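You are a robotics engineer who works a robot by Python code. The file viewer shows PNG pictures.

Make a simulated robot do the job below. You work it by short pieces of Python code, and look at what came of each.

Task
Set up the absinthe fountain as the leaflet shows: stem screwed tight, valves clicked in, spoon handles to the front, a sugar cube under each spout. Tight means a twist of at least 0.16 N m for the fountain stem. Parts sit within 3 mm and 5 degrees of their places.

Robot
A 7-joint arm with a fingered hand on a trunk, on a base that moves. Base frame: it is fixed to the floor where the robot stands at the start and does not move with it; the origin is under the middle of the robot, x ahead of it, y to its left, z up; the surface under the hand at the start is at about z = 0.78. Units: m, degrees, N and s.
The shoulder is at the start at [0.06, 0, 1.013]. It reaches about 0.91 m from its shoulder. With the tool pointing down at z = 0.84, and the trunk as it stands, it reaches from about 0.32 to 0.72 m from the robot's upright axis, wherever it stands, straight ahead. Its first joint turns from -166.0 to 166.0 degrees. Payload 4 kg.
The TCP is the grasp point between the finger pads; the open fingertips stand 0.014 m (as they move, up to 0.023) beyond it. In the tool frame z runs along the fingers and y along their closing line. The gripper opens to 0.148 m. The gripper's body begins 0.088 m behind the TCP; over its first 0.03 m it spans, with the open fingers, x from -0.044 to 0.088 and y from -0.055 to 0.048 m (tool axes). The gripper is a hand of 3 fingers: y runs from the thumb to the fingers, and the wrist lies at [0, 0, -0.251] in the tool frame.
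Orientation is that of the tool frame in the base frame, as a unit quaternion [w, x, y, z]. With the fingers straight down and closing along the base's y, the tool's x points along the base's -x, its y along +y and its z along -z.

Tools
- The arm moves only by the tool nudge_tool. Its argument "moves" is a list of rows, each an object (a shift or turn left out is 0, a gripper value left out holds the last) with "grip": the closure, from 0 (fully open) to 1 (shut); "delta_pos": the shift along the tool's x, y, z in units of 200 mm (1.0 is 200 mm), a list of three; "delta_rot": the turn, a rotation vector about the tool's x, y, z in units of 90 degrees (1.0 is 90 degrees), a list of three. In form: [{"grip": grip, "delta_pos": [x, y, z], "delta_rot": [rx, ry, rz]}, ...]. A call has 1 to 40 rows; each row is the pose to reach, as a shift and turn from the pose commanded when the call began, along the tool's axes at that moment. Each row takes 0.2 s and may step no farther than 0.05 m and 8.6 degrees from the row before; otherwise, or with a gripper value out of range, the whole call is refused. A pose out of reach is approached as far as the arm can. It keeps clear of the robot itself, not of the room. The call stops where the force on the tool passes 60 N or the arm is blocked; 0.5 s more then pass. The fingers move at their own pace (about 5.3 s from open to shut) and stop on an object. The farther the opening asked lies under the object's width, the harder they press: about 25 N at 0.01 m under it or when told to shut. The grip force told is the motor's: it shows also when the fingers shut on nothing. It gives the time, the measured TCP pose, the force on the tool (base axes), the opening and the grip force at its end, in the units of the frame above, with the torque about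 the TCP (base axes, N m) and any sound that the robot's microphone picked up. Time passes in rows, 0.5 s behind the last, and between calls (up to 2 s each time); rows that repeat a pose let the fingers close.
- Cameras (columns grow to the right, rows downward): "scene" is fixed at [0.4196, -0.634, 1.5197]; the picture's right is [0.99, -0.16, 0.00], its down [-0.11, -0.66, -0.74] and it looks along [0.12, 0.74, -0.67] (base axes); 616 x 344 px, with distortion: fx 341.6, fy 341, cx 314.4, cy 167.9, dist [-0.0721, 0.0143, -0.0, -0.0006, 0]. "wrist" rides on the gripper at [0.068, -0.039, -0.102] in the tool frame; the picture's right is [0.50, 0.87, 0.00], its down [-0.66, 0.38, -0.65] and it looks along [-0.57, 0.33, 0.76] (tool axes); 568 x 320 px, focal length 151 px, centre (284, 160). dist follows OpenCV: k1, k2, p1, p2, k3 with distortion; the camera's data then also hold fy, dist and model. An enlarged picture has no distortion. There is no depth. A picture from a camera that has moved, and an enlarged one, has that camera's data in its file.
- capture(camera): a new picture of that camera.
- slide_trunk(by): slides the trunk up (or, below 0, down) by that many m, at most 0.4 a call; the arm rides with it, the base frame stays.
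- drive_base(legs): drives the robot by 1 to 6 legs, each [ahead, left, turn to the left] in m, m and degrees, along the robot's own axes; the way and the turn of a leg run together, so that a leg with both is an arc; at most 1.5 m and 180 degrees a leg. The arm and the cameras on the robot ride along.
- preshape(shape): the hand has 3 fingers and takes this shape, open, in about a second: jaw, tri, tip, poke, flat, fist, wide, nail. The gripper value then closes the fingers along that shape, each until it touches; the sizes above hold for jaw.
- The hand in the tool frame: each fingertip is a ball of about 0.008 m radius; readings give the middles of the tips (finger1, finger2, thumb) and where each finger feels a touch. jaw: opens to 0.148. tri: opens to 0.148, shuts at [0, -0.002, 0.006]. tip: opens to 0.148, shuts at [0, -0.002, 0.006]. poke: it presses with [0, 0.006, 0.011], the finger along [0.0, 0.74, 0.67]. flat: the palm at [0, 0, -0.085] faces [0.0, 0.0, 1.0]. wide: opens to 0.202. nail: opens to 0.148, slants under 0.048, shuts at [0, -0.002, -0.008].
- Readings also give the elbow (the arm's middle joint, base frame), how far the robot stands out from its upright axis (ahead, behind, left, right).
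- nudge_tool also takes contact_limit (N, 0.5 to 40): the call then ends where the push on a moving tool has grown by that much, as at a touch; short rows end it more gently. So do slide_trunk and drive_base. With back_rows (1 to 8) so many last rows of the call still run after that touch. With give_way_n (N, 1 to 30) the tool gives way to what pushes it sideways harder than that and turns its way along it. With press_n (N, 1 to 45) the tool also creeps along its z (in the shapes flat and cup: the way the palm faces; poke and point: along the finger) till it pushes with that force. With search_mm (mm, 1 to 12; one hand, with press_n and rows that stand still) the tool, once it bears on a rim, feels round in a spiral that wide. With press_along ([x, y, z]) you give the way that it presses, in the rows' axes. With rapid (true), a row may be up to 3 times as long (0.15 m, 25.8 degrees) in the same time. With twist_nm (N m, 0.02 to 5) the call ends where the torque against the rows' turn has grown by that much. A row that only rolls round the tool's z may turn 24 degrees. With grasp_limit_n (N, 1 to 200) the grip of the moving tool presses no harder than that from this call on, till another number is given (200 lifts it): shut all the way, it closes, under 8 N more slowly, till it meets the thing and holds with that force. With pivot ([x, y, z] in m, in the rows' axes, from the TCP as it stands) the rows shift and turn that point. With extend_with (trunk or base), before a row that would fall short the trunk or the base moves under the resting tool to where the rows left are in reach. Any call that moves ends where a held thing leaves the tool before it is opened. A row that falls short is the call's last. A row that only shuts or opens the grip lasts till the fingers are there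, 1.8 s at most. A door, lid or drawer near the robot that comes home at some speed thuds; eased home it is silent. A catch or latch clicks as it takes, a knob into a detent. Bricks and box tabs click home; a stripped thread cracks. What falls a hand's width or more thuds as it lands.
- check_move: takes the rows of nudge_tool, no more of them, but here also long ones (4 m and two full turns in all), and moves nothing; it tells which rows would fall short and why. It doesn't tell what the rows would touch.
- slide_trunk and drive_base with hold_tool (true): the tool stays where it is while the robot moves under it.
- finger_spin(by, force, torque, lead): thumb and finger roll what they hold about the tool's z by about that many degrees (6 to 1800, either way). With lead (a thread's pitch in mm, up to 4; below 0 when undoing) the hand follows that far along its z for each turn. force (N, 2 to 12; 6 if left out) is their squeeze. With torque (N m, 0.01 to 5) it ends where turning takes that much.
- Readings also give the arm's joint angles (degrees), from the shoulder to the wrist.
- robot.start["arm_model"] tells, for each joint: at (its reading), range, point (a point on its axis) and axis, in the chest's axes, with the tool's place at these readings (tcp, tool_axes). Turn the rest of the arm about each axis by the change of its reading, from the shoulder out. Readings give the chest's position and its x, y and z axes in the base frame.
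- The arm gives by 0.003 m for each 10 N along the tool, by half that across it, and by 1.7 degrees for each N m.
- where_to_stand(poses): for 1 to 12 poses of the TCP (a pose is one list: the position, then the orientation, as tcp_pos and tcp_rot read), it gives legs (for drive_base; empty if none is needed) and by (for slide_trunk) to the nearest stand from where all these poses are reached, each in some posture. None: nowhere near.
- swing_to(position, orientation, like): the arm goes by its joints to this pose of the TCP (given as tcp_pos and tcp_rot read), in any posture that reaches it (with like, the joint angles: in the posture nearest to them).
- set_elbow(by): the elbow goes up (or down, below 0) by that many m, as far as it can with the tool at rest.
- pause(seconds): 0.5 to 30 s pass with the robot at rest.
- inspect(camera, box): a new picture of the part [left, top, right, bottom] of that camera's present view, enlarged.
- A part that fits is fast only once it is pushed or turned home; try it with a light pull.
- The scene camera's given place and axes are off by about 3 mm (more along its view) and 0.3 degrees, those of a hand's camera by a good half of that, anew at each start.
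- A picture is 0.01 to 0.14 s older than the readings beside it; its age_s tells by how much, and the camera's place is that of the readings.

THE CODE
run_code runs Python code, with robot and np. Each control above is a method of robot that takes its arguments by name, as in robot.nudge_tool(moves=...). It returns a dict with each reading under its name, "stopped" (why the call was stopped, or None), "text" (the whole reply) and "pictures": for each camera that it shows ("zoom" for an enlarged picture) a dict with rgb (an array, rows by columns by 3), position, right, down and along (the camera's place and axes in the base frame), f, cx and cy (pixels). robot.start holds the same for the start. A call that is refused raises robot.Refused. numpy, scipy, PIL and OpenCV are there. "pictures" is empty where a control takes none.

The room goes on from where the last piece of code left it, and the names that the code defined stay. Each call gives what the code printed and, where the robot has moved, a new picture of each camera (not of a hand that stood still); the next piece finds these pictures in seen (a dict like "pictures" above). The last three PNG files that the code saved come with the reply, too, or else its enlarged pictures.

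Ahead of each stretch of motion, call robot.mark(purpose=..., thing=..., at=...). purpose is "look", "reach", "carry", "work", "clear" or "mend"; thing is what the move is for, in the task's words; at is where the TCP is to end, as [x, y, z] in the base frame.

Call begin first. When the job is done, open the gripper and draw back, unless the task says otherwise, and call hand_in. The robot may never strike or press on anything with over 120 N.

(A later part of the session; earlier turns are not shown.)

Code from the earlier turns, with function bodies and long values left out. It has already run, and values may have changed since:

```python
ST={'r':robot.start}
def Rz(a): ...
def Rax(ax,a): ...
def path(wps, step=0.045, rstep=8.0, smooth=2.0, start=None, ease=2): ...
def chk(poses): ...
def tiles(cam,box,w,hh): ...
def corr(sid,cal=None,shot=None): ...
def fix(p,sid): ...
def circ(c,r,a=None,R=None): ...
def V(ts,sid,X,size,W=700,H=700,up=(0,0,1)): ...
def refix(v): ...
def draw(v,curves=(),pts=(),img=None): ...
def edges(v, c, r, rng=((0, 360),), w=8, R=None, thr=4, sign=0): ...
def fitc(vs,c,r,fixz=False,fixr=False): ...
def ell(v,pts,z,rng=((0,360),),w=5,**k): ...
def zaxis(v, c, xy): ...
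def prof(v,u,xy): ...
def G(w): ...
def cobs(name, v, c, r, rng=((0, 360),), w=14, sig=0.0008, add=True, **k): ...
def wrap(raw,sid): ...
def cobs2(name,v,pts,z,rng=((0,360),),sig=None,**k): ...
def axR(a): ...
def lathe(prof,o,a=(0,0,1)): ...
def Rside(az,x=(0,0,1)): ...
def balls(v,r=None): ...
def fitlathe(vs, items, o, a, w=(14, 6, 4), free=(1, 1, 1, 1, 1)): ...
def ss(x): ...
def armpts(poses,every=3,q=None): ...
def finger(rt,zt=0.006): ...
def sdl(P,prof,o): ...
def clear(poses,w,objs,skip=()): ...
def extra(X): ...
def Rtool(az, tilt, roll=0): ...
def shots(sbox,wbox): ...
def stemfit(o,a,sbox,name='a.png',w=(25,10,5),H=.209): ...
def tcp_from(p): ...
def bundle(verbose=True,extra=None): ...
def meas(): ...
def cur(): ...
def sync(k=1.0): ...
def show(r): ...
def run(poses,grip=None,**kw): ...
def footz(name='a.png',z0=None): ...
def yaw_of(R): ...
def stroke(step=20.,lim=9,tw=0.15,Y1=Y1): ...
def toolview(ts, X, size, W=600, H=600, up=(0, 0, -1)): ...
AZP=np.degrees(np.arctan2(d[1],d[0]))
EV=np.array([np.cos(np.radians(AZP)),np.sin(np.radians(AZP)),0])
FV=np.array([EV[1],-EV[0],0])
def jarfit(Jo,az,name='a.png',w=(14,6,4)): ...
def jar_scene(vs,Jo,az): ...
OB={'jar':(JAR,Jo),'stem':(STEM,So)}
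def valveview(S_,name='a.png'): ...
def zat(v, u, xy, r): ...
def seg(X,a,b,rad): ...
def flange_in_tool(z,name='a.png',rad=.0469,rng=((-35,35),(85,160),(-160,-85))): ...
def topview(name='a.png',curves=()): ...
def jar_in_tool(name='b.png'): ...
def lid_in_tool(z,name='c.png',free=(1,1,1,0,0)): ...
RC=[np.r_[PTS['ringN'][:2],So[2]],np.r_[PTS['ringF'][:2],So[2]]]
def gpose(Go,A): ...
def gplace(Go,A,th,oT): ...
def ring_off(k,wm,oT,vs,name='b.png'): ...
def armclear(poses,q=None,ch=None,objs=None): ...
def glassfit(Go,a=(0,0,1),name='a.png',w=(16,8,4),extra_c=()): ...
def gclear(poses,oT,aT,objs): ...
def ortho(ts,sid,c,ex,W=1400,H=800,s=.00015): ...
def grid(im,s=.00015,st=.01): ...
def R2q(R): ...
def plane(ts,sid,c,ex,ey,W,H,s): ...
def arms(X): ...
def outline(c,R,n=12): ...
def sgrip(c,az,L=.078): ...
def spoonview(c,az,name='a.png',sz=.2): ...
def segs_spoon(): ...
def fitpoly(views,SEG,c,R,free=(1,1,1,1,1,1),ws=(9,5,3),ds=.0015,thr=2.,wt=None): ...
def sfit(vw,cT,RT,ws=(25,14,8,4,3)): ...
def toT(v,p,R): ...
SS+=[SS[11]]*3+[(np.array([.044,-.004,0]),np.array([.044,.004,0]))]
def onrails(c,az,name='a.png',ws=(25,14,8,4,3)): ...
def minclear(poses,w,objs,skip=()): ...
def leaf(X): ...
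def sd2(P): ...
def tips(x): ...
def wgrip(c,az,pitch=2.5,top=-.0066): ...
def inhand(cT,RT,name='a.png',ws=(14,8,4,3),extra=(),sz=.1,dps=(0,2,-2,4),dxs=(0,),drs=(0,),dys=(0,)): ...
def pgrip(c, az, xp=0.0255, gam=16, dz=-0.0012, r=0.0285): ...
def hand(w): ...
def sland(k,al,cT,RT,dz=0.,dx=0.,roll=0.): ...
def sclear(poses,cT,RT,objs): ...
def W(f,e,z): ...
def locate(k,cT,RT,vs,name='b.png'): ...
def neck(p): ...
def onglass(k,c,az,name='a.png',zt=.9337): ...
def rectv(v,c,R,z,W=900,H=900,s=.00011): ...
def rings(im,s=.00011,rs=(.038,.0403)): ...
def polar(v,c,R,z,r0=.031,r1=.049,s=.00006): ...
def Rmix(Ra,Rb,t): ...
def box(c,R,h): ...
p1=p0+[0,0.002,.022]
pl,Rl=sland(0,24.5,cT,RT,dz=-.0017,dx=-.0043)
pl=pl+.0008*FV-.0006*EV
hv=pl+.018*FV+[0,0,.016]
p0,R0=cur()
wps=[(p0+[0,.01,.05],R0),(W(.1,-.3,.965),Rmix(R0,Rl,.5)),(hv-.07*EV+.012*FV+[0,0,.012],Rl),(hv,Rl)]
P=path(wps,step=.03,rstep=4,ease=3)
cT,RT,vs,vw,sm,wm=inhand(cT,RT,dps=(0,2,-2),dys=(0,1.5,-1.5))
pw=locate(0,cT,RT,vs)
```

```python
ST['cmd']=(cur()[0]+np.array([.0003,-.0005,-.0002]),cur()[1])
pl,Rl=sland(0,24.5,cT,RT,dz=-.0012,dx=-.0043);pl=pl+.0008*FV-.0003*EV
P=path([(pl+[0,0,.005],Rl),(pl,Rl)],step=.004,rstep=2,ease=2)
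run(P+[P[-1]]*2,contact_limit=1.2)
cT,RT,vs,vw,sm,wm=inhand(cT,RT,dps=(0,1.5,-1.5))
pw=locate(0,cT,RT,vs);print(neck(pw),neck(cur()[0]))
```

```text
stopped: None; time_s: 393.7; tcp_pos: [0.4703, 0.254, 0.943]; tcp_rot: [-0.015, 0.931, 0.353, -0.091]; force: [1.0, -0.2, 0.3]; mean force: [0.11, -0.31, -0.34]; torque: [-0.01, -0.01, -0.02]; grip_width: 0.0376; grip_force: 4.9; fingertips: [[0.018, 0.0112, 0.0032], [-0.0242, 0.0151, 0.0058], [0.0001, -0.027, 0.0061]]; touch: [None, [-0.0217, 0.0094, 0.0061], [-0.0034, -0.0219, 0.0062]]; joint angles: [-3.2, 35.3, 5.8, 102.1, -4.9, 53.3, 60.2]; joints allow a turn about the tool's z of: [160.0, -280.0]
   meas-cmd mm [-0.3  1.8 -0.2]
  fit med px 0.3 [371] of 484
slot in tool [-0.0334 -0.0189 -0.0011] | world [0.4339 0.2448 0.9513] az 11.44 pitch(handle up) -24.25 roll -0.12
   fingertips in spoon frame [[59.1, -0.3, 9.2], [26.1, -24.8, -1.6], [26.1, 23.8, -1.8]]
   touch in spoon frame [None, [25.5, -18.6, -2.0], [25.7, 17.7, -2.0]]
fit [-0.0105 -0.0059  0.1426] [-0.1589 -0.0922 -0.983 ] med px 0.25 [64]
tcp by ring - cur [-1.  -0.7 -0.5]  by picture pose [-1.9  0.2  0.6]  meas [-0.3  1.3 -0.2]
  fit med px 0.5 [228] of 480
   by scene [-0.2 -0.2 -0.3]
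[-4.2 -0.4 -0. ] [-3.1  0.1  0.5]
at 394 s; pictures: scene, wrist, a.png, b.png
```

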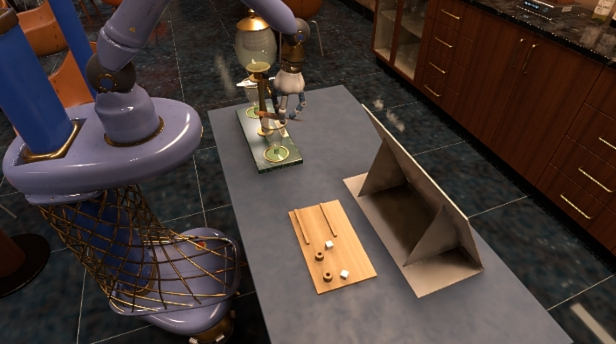

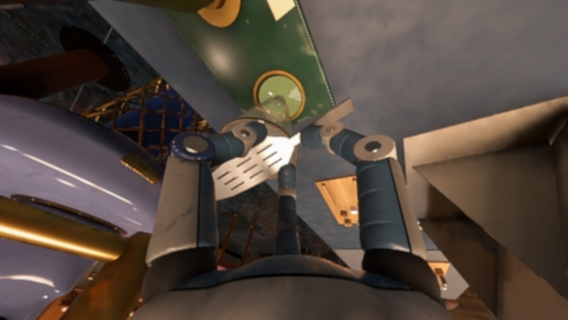

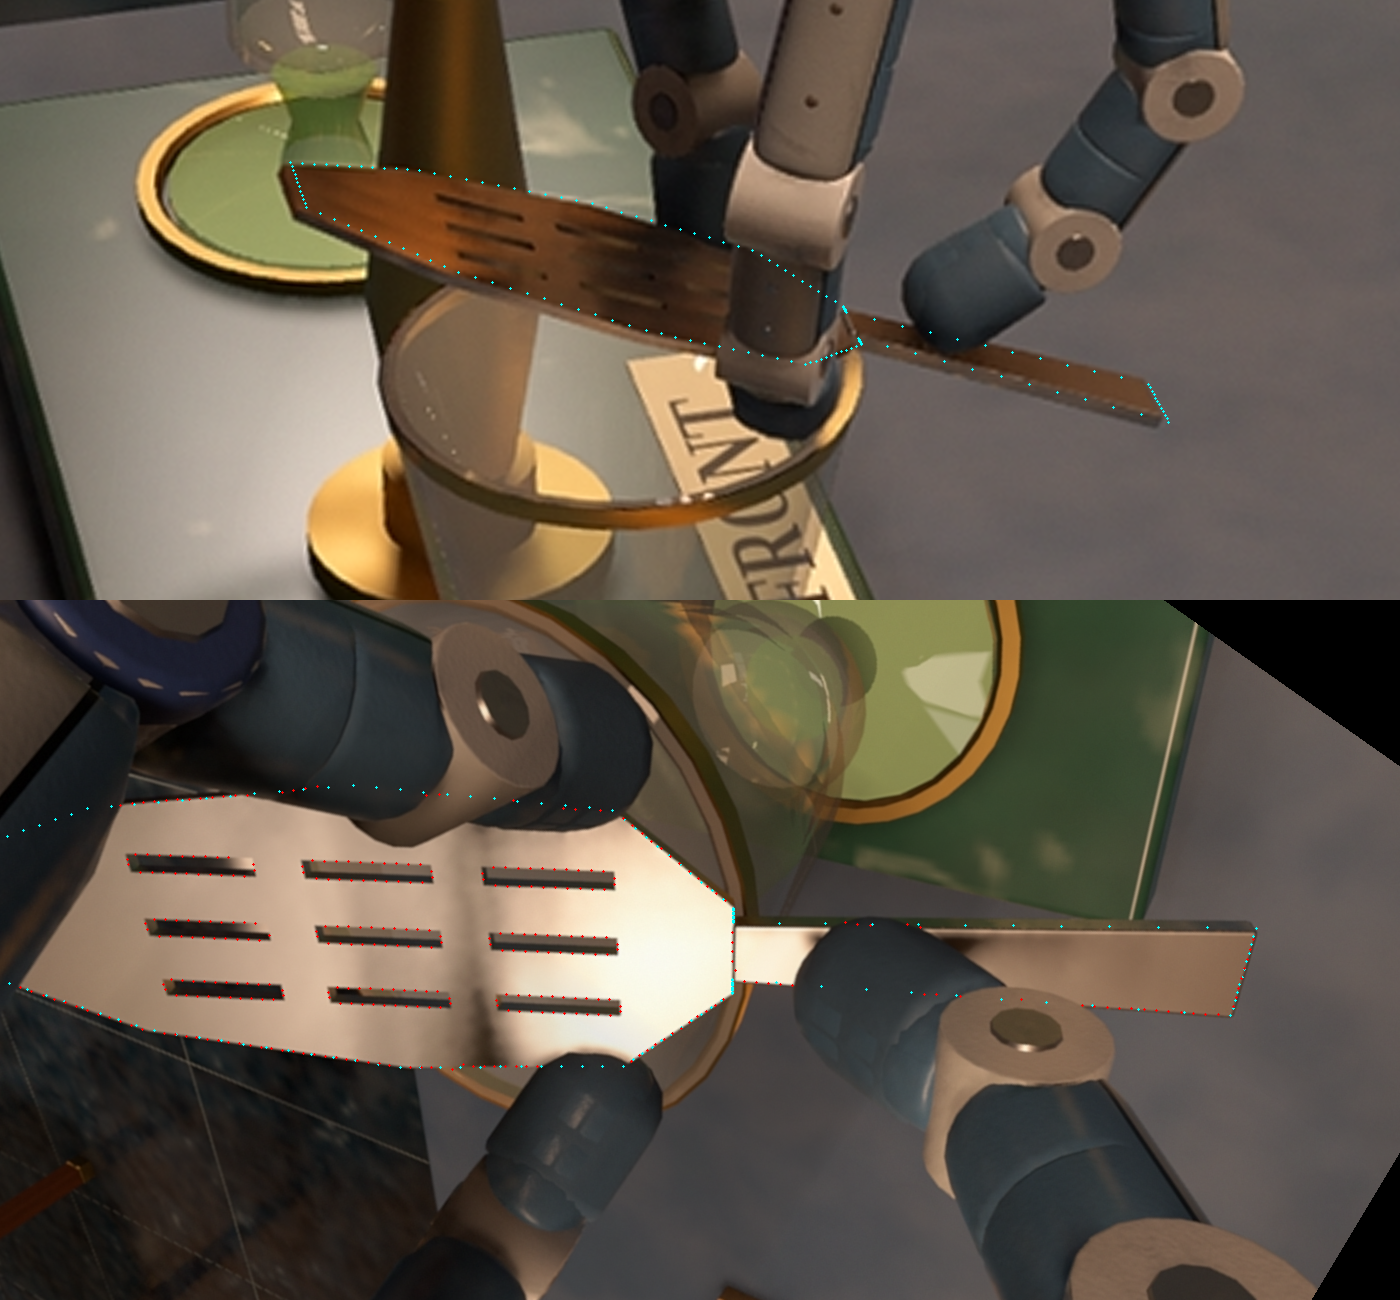

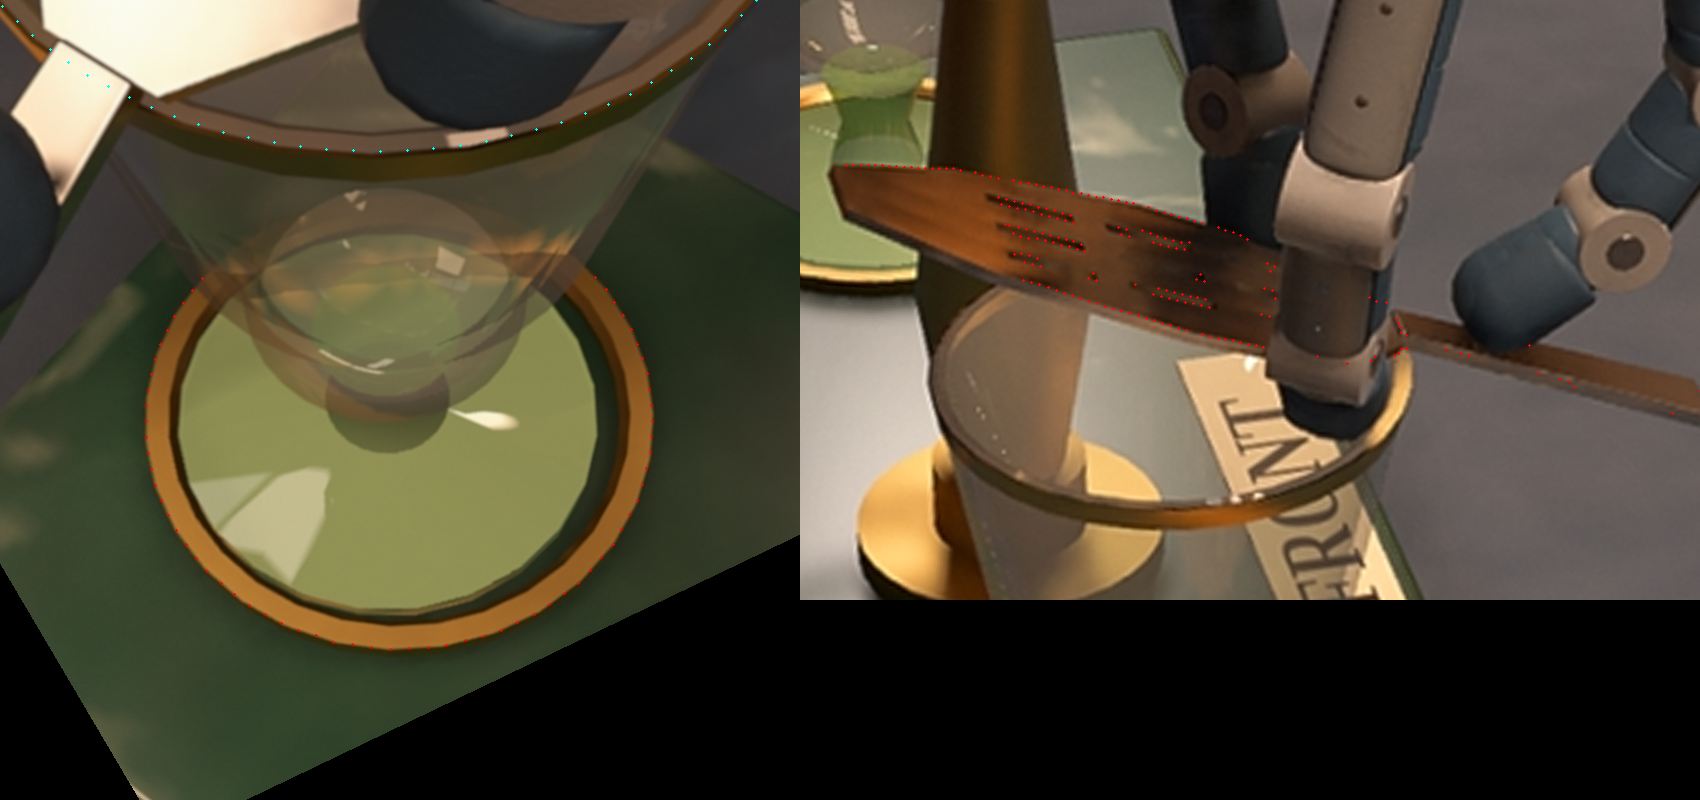

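```python
p0,R0=cur()
run([[p0,R0]]*3,grasp_limit_n=1.5)
run([[p0+[0,0,.0007],R0,G(.046)]]+[[p0+[0,0,.0007],R0]]*2)
cT,RT,vs,vw,sm,wm=inhand(cT+.003*RT[:,0],RT,dps=(0,2,4,6,-2),dxs=(-.002,0,.002))
pw=locate(0,cT,RT,vs);print(neck(pw),neck(cur()[0]))
```

```text
stopped: None; time_s: 394.6; tcp_pos: [0.4704, 0.254, 0.9431]; tcp_rot: [-0.015, 0.931, 0.353, -0.091]; force: [0.6, 0.2, -0.9]; mean force: [0.11, 0.11, -0.6]; torque: [0.01, 0.0, 0.02]; grip_width: 0.0387; grip_force: 1.6; fingertips: [[0.0219, 0.0133, 0.0053], [-0.0253, 0.015, 0.0065], [0.0001, -0.0277, 0.0056]]; touch: [None, [-0.022, 0.0097, 0.0056], [-0.0029, -0.0233, 0.0057]]; joint angles: [-3.2, 35.3, 5.8, 102.1, -4.9, 53.3, 60.2]; joints allow a turn about the tool's z of: [160.0, -280.0]
   meas-cmd mm [-0.2  1.3 -0.1]
stopped: None; time_s: 395.7; tcp_pos: [0.4707, 0.2545, 0.9445]; tcp_rot: [-0.015, 0.931, 0.353, -0.091]; force: [-0.3, 0.0, 0.6]; mean force: [-0.09, -0.02, 0.37]; torque: [0.02, -0.01, -0.01]; grip_width: 0.0445; grip_force: 0.2; fingertips: [[0.0248, 0.0135, 0.0055], [-0.0263, 0.016, 0.0069], [-0.0003, -0.0315, 0.0061]]; touch: [[0.0256, 0.0097, 0.0137], None, None]; joint angles: [-3.2, 35.4, 5.8, 101.8, -4.9, 53.6, 60.2]; joints allow a turn about the tool's z of: [160.0, -280.0]
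   meas-cmd mm [0.1 1.8 0.6]
  fit med px 0.66 [186] of 484
slot in tool [-0.0339 -0.018   0.0039] | world [0.4332 0.2442 0.9473] az 11.35 pitch(handle up) -21.3 roll -0.84
   fingertips in spoon frame [[65.8, 2.1, 10.1], [23.9, -25.6, 0.3], [22.4, 28.5, 1.7]]
   touch in spoon frame [[66.2, 5.9, 1.9], None, None]
fit [-0.0113 -0.0067  0.1439] [-0.1589 -0.0922 -0.983 ] med px 0.26 [64]
tcp by ring - cur [ 0.3 -1.2 -0.3]  by picture pose [-0.8  0.2  1. ]  meas [0.1 1.4 0.5]
  fit med px 1.15 [165] of 484
   by scene [ 0.4 -0.5 -0.8]
[-2.9 -1.7 -2.1] [-2.9 -0.5 -1.7]
at 396 s; pictures: scene, wrist, a.png, b.png
```

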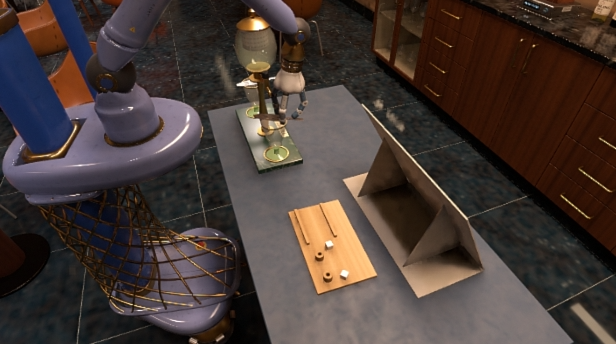

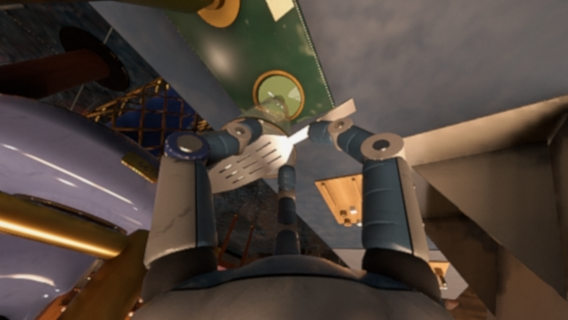

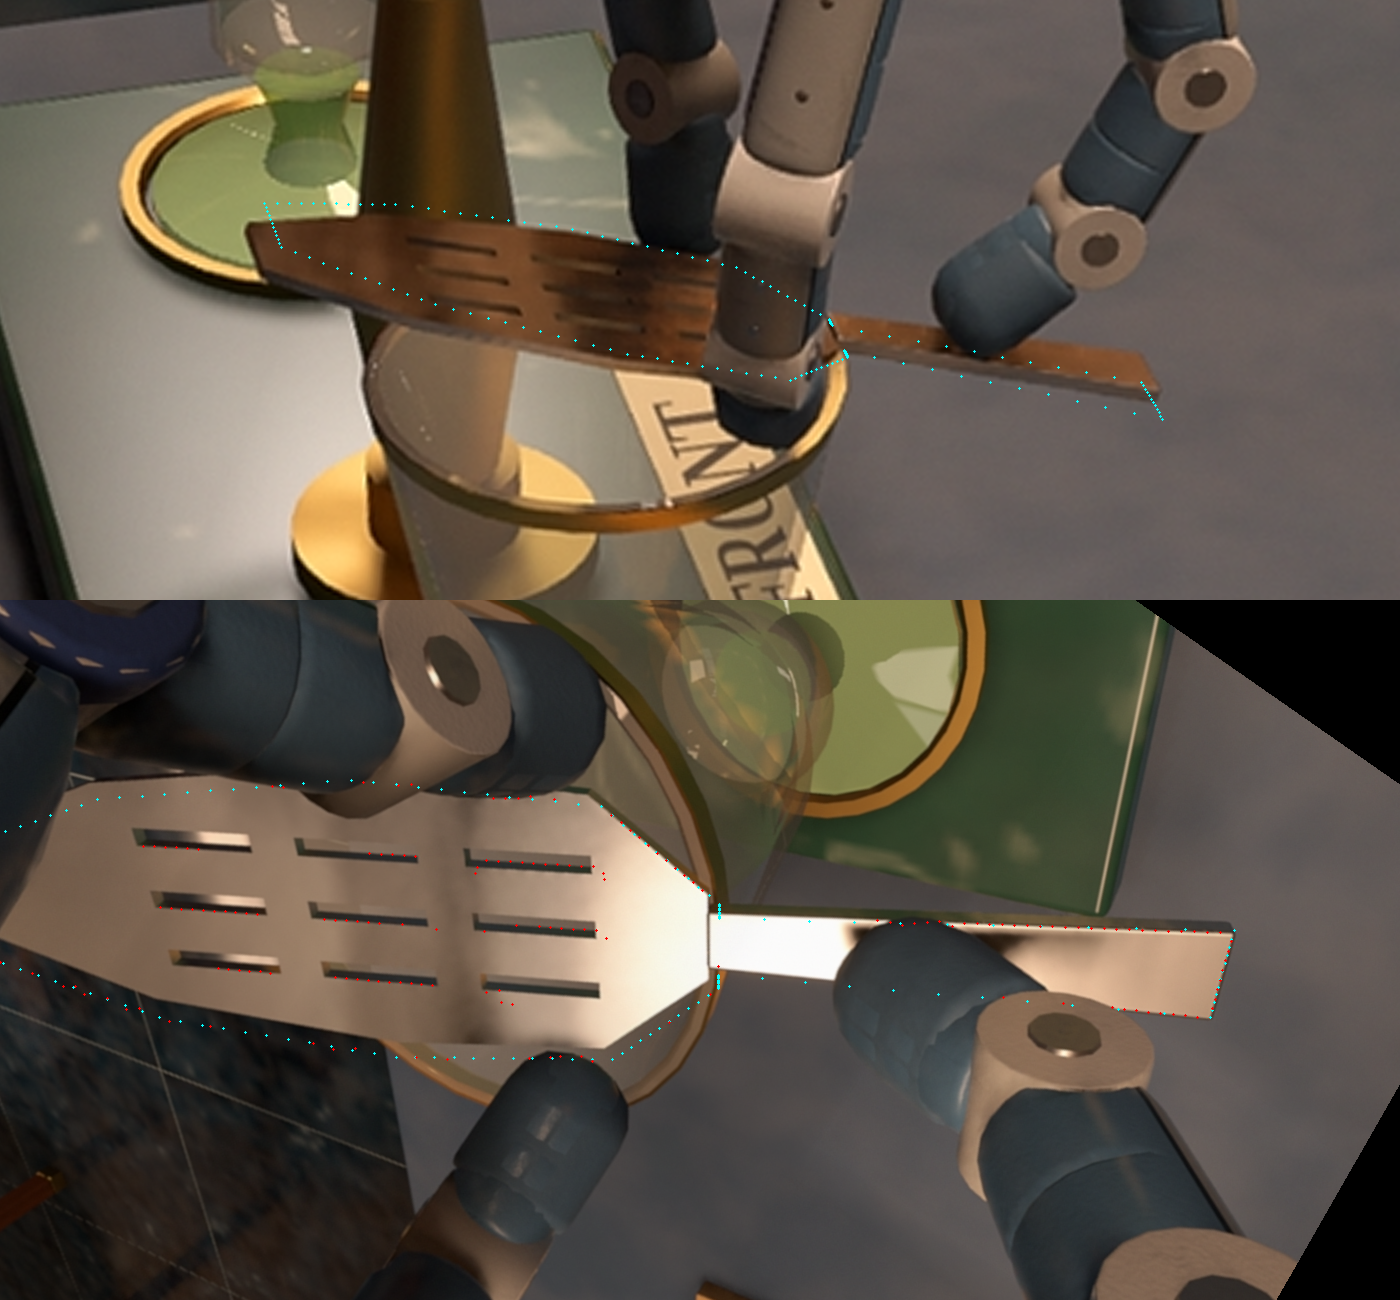

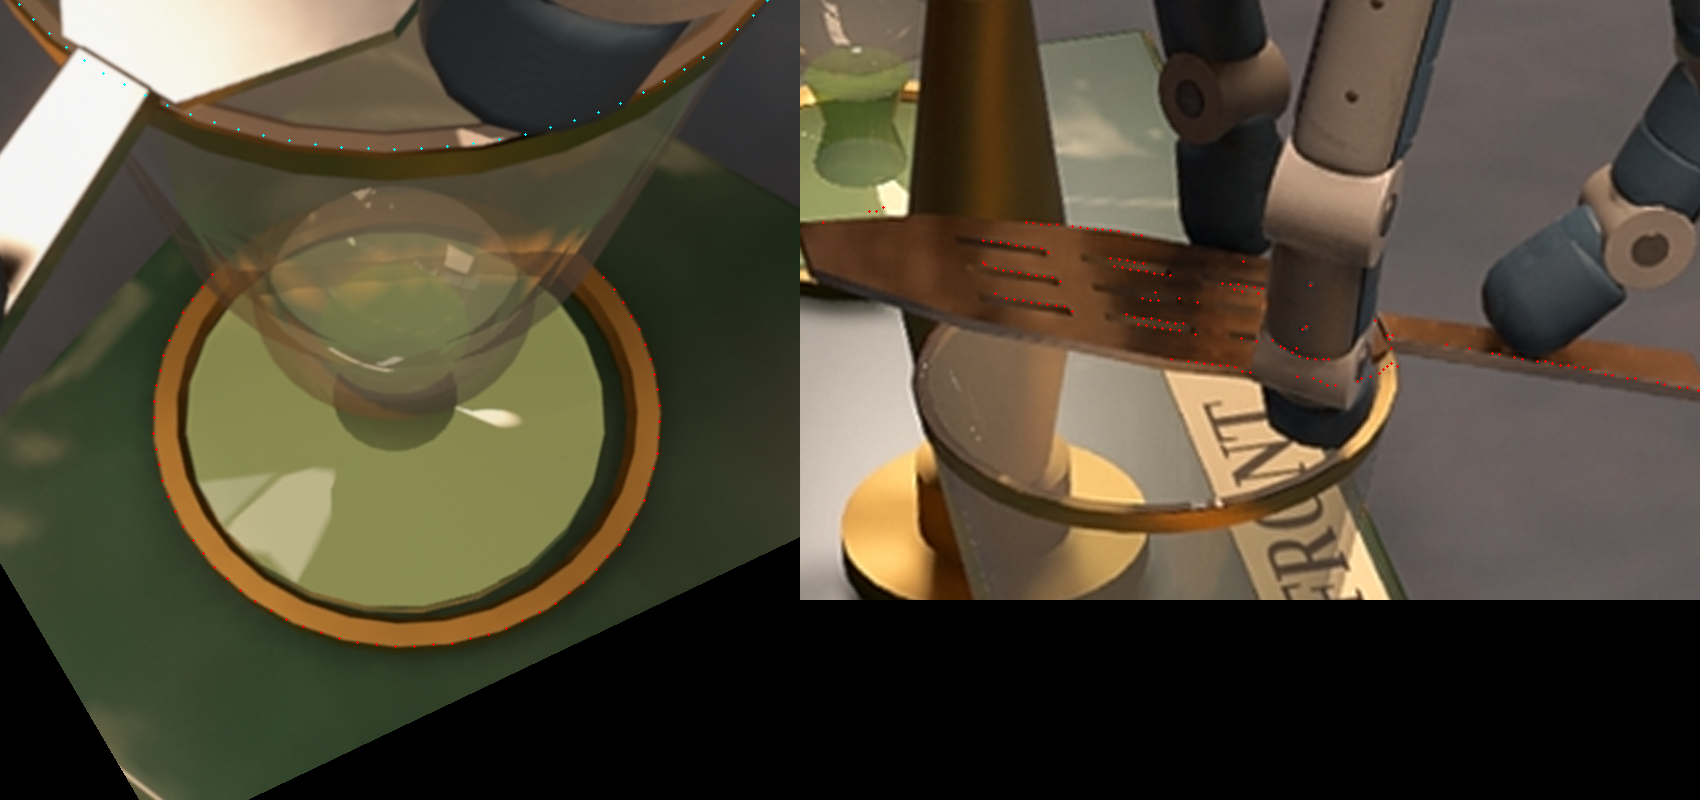

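```python
def refit(k,als,Fs,Es=(-1.5,0,1.5),azs=(0,),name='a.png'):
    import io,contextlib
    p0,R0=cur();Rm=meas()[1];best=None
    wm=tiles('wrist',[160,65,385,255],92,52)
    Rs=Rz(AZP-90)@Rax([0,1,0],np.mean(als));piv=np.r_[RC[k][:2],.9305]+.041*FV
    vw=toolview(wm,Rm.T@(piv-p0),.085,1400,700,up=Rm.T@EV)
    with contextlib.redirect_stdout(io.StringIO()):
      for al in als:
       for F in Fs:
        for e in Es:
         for a in azs:
          Rs=Rz(AZP-90+a)@Rax([0,1,0],al);c=piv+e*.001*EV-Rs@[.041-F*.001,0,-.003]
          c,R,E=fitpoly([vw],SS,Rm.T@(c-p0),Rm.T@Rs,ws=(14,8,4,3),thr=1.3)
          if best is None or len(E[0])>best[2]: best=(c,R,len(E[0]))
    return inhand(best[0],best[1],dps=(0,),ws=(4,3),name=name)
cT,RT,vs,vw,sm,wm=refit(0,(16,18),(-3.5,-2))
pw=locate(0,cT,RT,vs);print(neck(pw),neck(cur()[0]))
```

```text
fit med px 0.34 [394] of 484
slot in tool [-0.0344 -0.0199  0.0047] | world [0.4315 0.2452 0.9467] az 11.55 pitch(handle up) -19.01 roll 0.39
   fingertips in spoon frame [[67.4, 0.7, 8.5], [25.1, -27.1, 1.0], [23.8, 27.1, 1.3]]
   touch in spoon frame [[67.4, 4.3, 0.2], None, None]
fit [-0.0113 -0.0067  0.1439] [-0.1589 -0.0922 -0.983 ] med px 0.26 [64]
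tcp by ring - cur [ 0.3 -1.2 -0.3]  by picture pose [-0.8  0.2  1. ]  meas [0.1 1.4 0.5]
  fit med px 0.93 [263] of 480
   by scene [-0.1 -0.3 -0.4]
[-3.8 -0.1 -1.2] [-3.8  1.1 -0.9]
at 396 s; pictures: a.png, b.png
```

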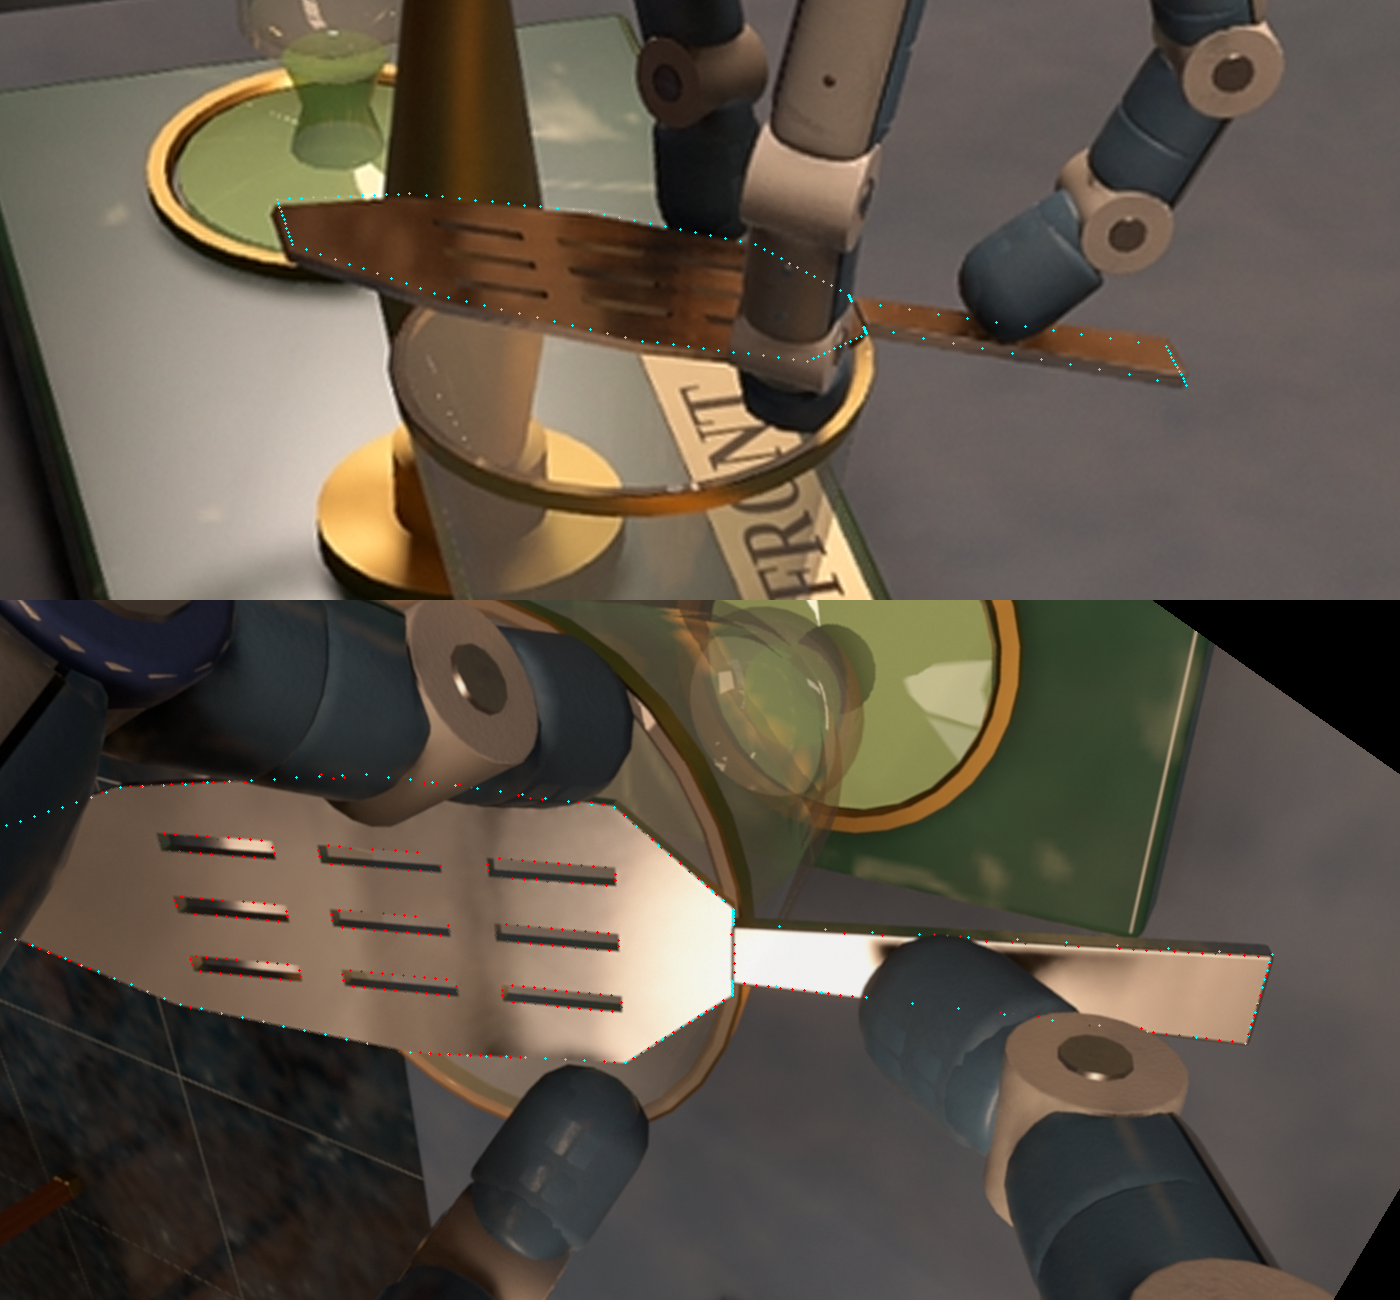

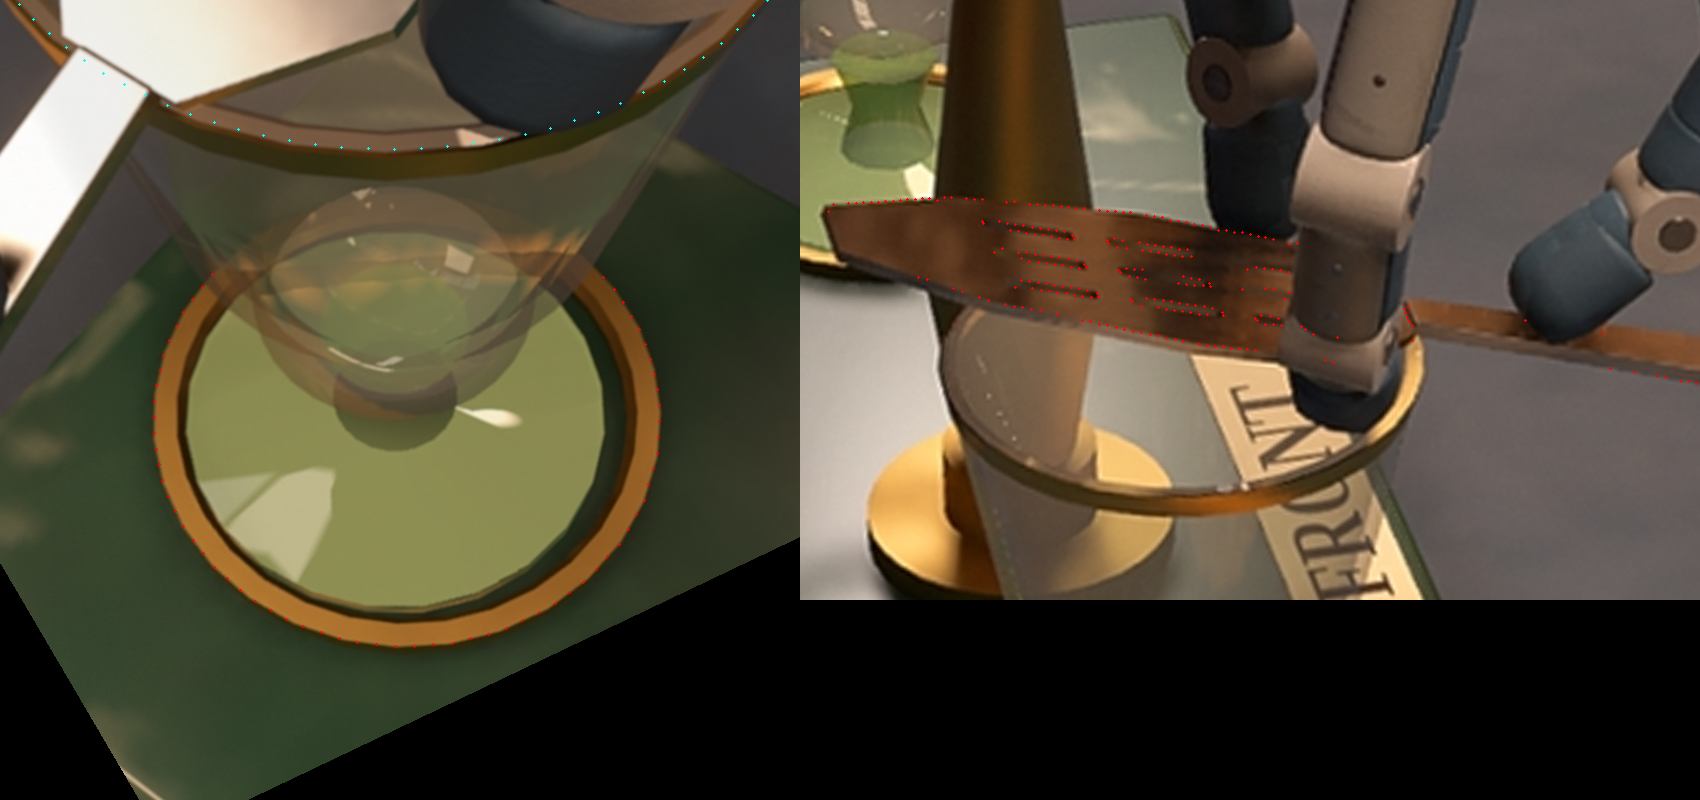

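```python
p0,R0=cur();d=.0032*FV+np.array([0,0,.002])
robot.mark(purpose='carry',thing='spoon',at=(p0+d).tolist())
run([[p0+d*t,R0] for t in (.25,.5,.75,1)])
cT,RT,vs,vw,sm,wm=refit(0,(11,13.5,16),(-3.5,-1,1),Es=(-1,1))
pw=locate(0,cT,RT,vs);print(neck(pw),neck(cur()[0]))
```

```text
stopped: None; time_s: 396.8; tcp_pos: [0.4755, 0.254, 0.9465]; tcp_rot: [-0.015, 0.931, 0.353, -0.091]; force: [-0.2, -0.1, 1.7]; torque: [0.0, 0.0, 0.03]; grip_width: 0.0449; grip_force: 0.1; fingertips: [[0.0248, 0.0135, 0.0055], [-0.0279, 0.0176, 0.0071], [-0.0003, -0.0315, 0.0061]]; touch: [[0.0257, 0.0119, 0.0138], None, None]; joint angles: [-3.2, 35.6, 5.8, 100.8, -4.8, 54.4, 60.1]; joints allow a turn about the tool's z of: [160.0, -280.0]
   meas-cmd mm [1.8 0.2 0.5]
  fit med px 0.51 [401] of 484
slot in tool [-0.0377 -0.0215  0.0126] | world [0.4302 0.2446 0.9417] az 11.72 pitch(handle up) -13.22 roll 0.38
   fingertips in spoon frame [[71.3, 0.8, 9.7], [27.7, -29.0, 6.2], [27.2, 27.3, 6.9]]
   touch in spoon frame [[71.6, 2.6, 1.4], None, None]
fit [-0.0139 -0.0082  0.1468] [-0.1589 -0.0922 -0.983 ] med px 0.25 [64]
tcp by ring - cur [ 0.2 -1.3 -0.1]  by picture pose [ 0.6 -0.2  1.4]  meas [1.3 0.2 0.4]
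  fit med px 1.06 [274] of 484
   by scene [-0.1 -0.2 -0.3]
[-3.8 -0.4 -2.1] [-3.8  0.9 -2. ]
at 398 s; pictures: scene, wrist, a.png, b.png
```

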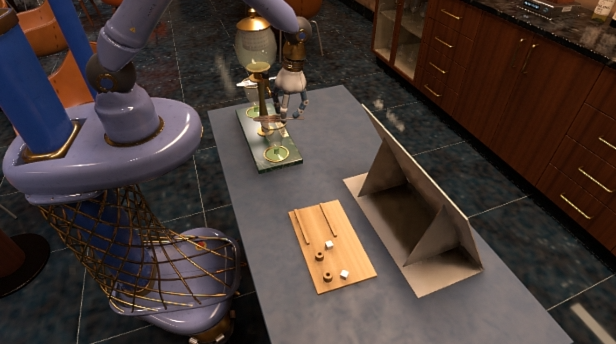

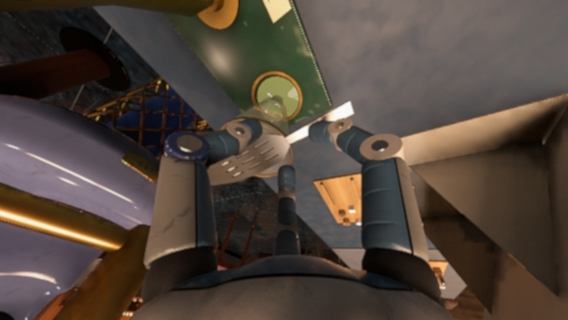

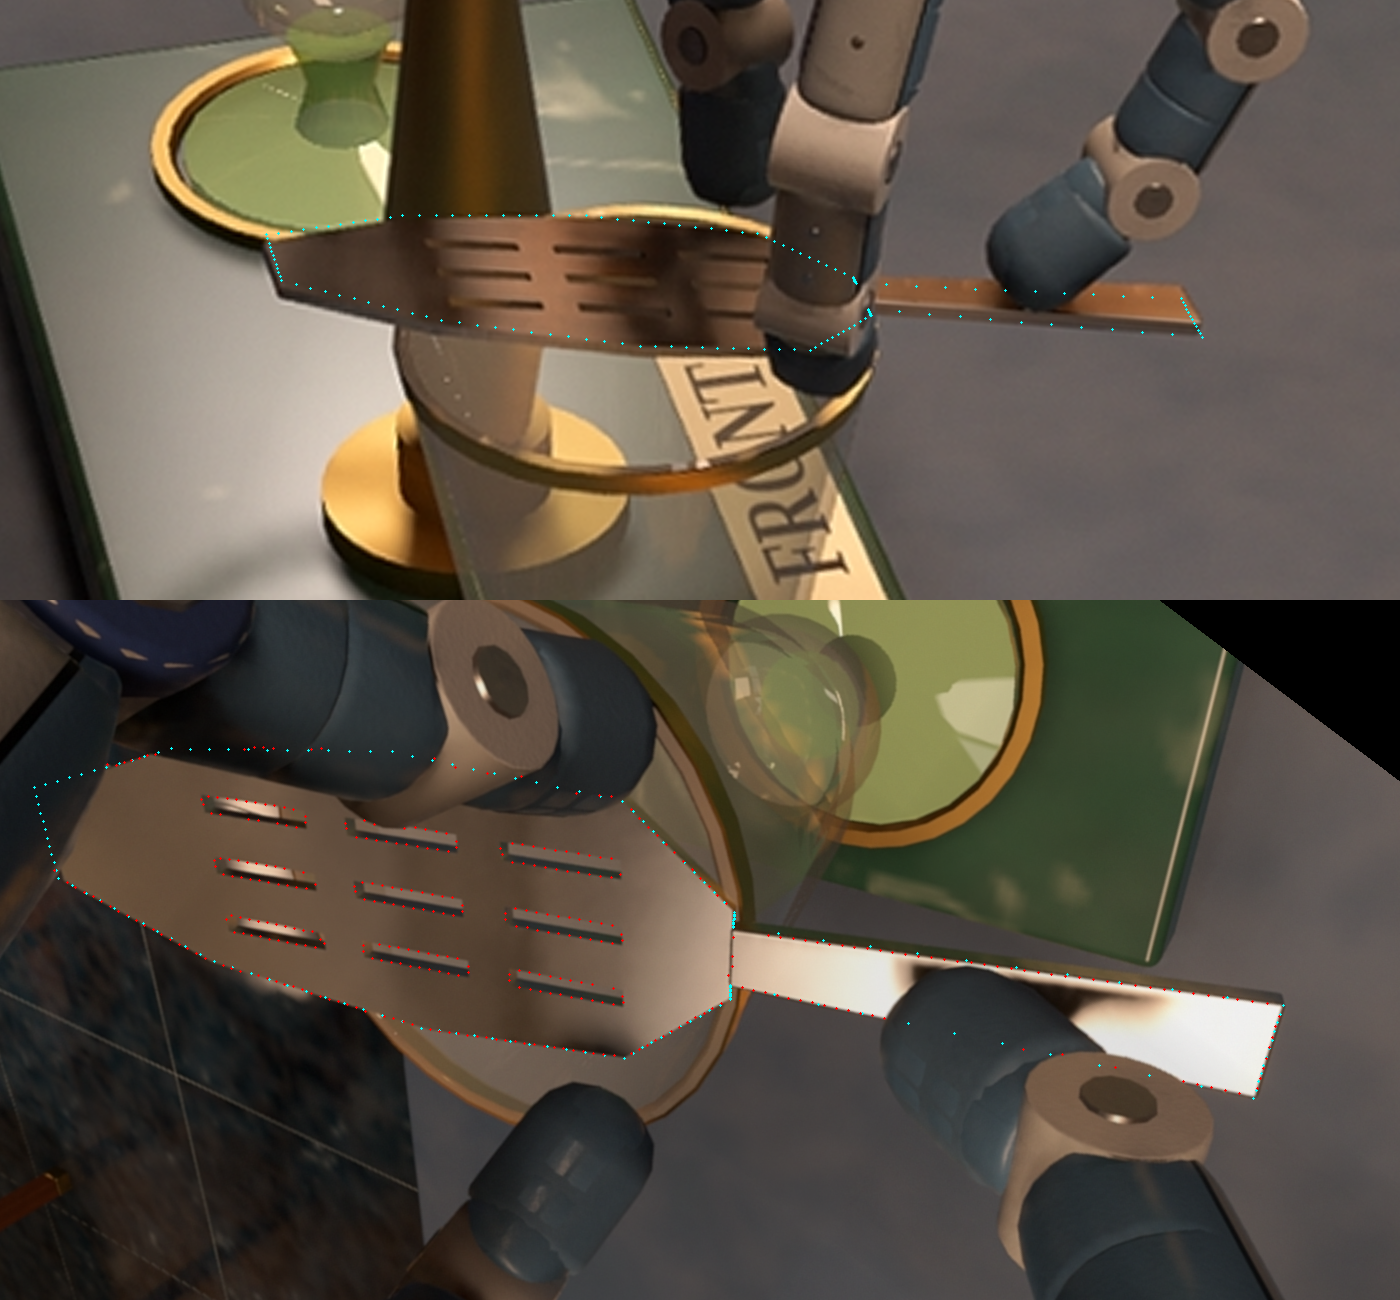

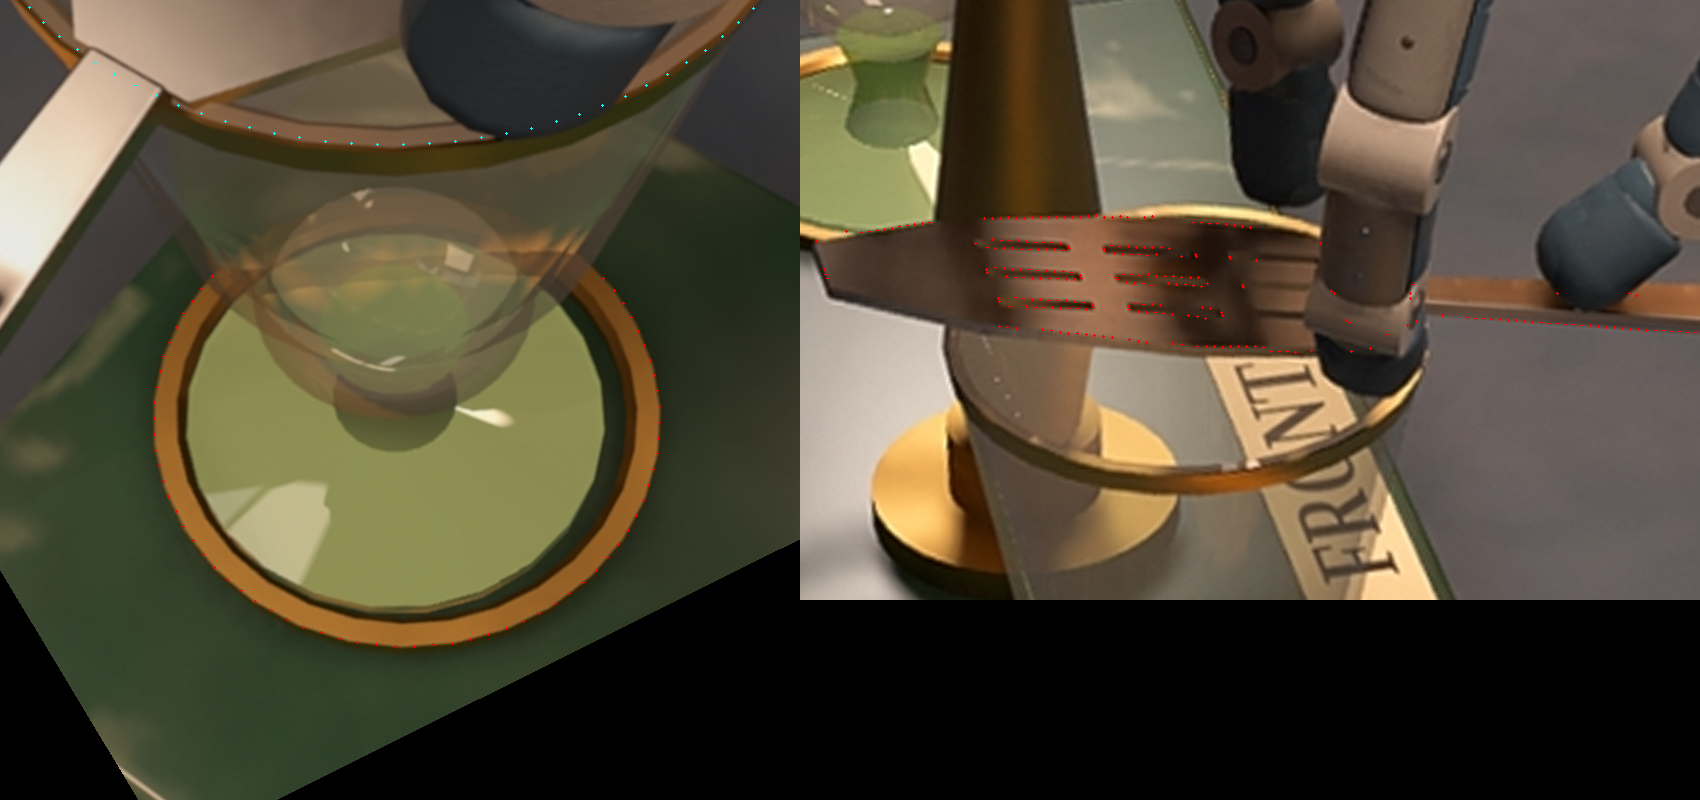

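```python
p0,R0=cur();d=.012*FV+np.array([0,0,.0095])
P=[[p0+.012*FV*t**1.5+np.array([0,0,.0095])*t,R0] for t in np.linspace(0,1,9)[1:]]
run(P)
c0,az0,vs=onglass(0,RC[0]+[0,0,.131]-.004*FV,11.7,zt=.9327,name='c.png')
cT,RT,vs,vw,sm,wm=refit(0,(0,),(-4,-2.5),Es=(-1,1))
pw=locate(0,cT,RT,vs);print(neck(pw),neck(cur()[0]))
```

```text
stopped: None; time_s: 399.5; tcp_pos: [0.4849, 0.256, 0.9555]; tcp_rot: [-0.016, 0.931, 0.354, -0.091]; force: [1.0, 0.5, -0.1]; torque: [0.01, -0.03, -0.01]; grip_width: 0.0453; grip_force: 0.0; fingertips: [[0.0264, 0.0152, 0.0065], [-0.0263, 0.016, 0.006], [-0.0003, -0.0315, 0.0061]]; joint angles: [-3.4, 36.0, 5.8, 98.1, -4.7, 56.7, 60.0]; joints allow a turn about the tool's z of: [160.0, -270.0]
   meas-cmd mm [-1.  -0.2 -0.1]
  fit med px 0.99 [421] of 484
  fit med px 0.96 [422] of 484
  fit med px 1.01 [421] of 484
spoon - ring (F,E) -3.2 -0.3 az 13.68
  fit med px 0.57 [337] of 484
slot in tool [-0.0444 -0.0247  0.0327] | world [0.431  0.2442 0.9328] az 12.78 pitch(handle up) -0.71 roll 0.2
   fingertips in spoon frame [[84.4, -0.9, 11.2], [39.4, -27.0, 19.5], [39.3, 27.1, 19.5]]
fit [-0.0256 -0.0113  0.1649] [-0.158  -0.0942 -0.9829] med px 1.19 [43]
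tcp by ring - cur [2.6 2.2 6.1]  by picture pose [-1.5 -1.4  0.5]  meas [-0.8 -0.2 -0.1]
  fit med px 1.32 [335] of 484
   by scene [-0.9 -0.2 -0.3]
[1.7 2.7 3.7] [-1.3  1.1 -2.4]
at 400 s; pictures: scene, wrist, c.png, a.png, b.png
```

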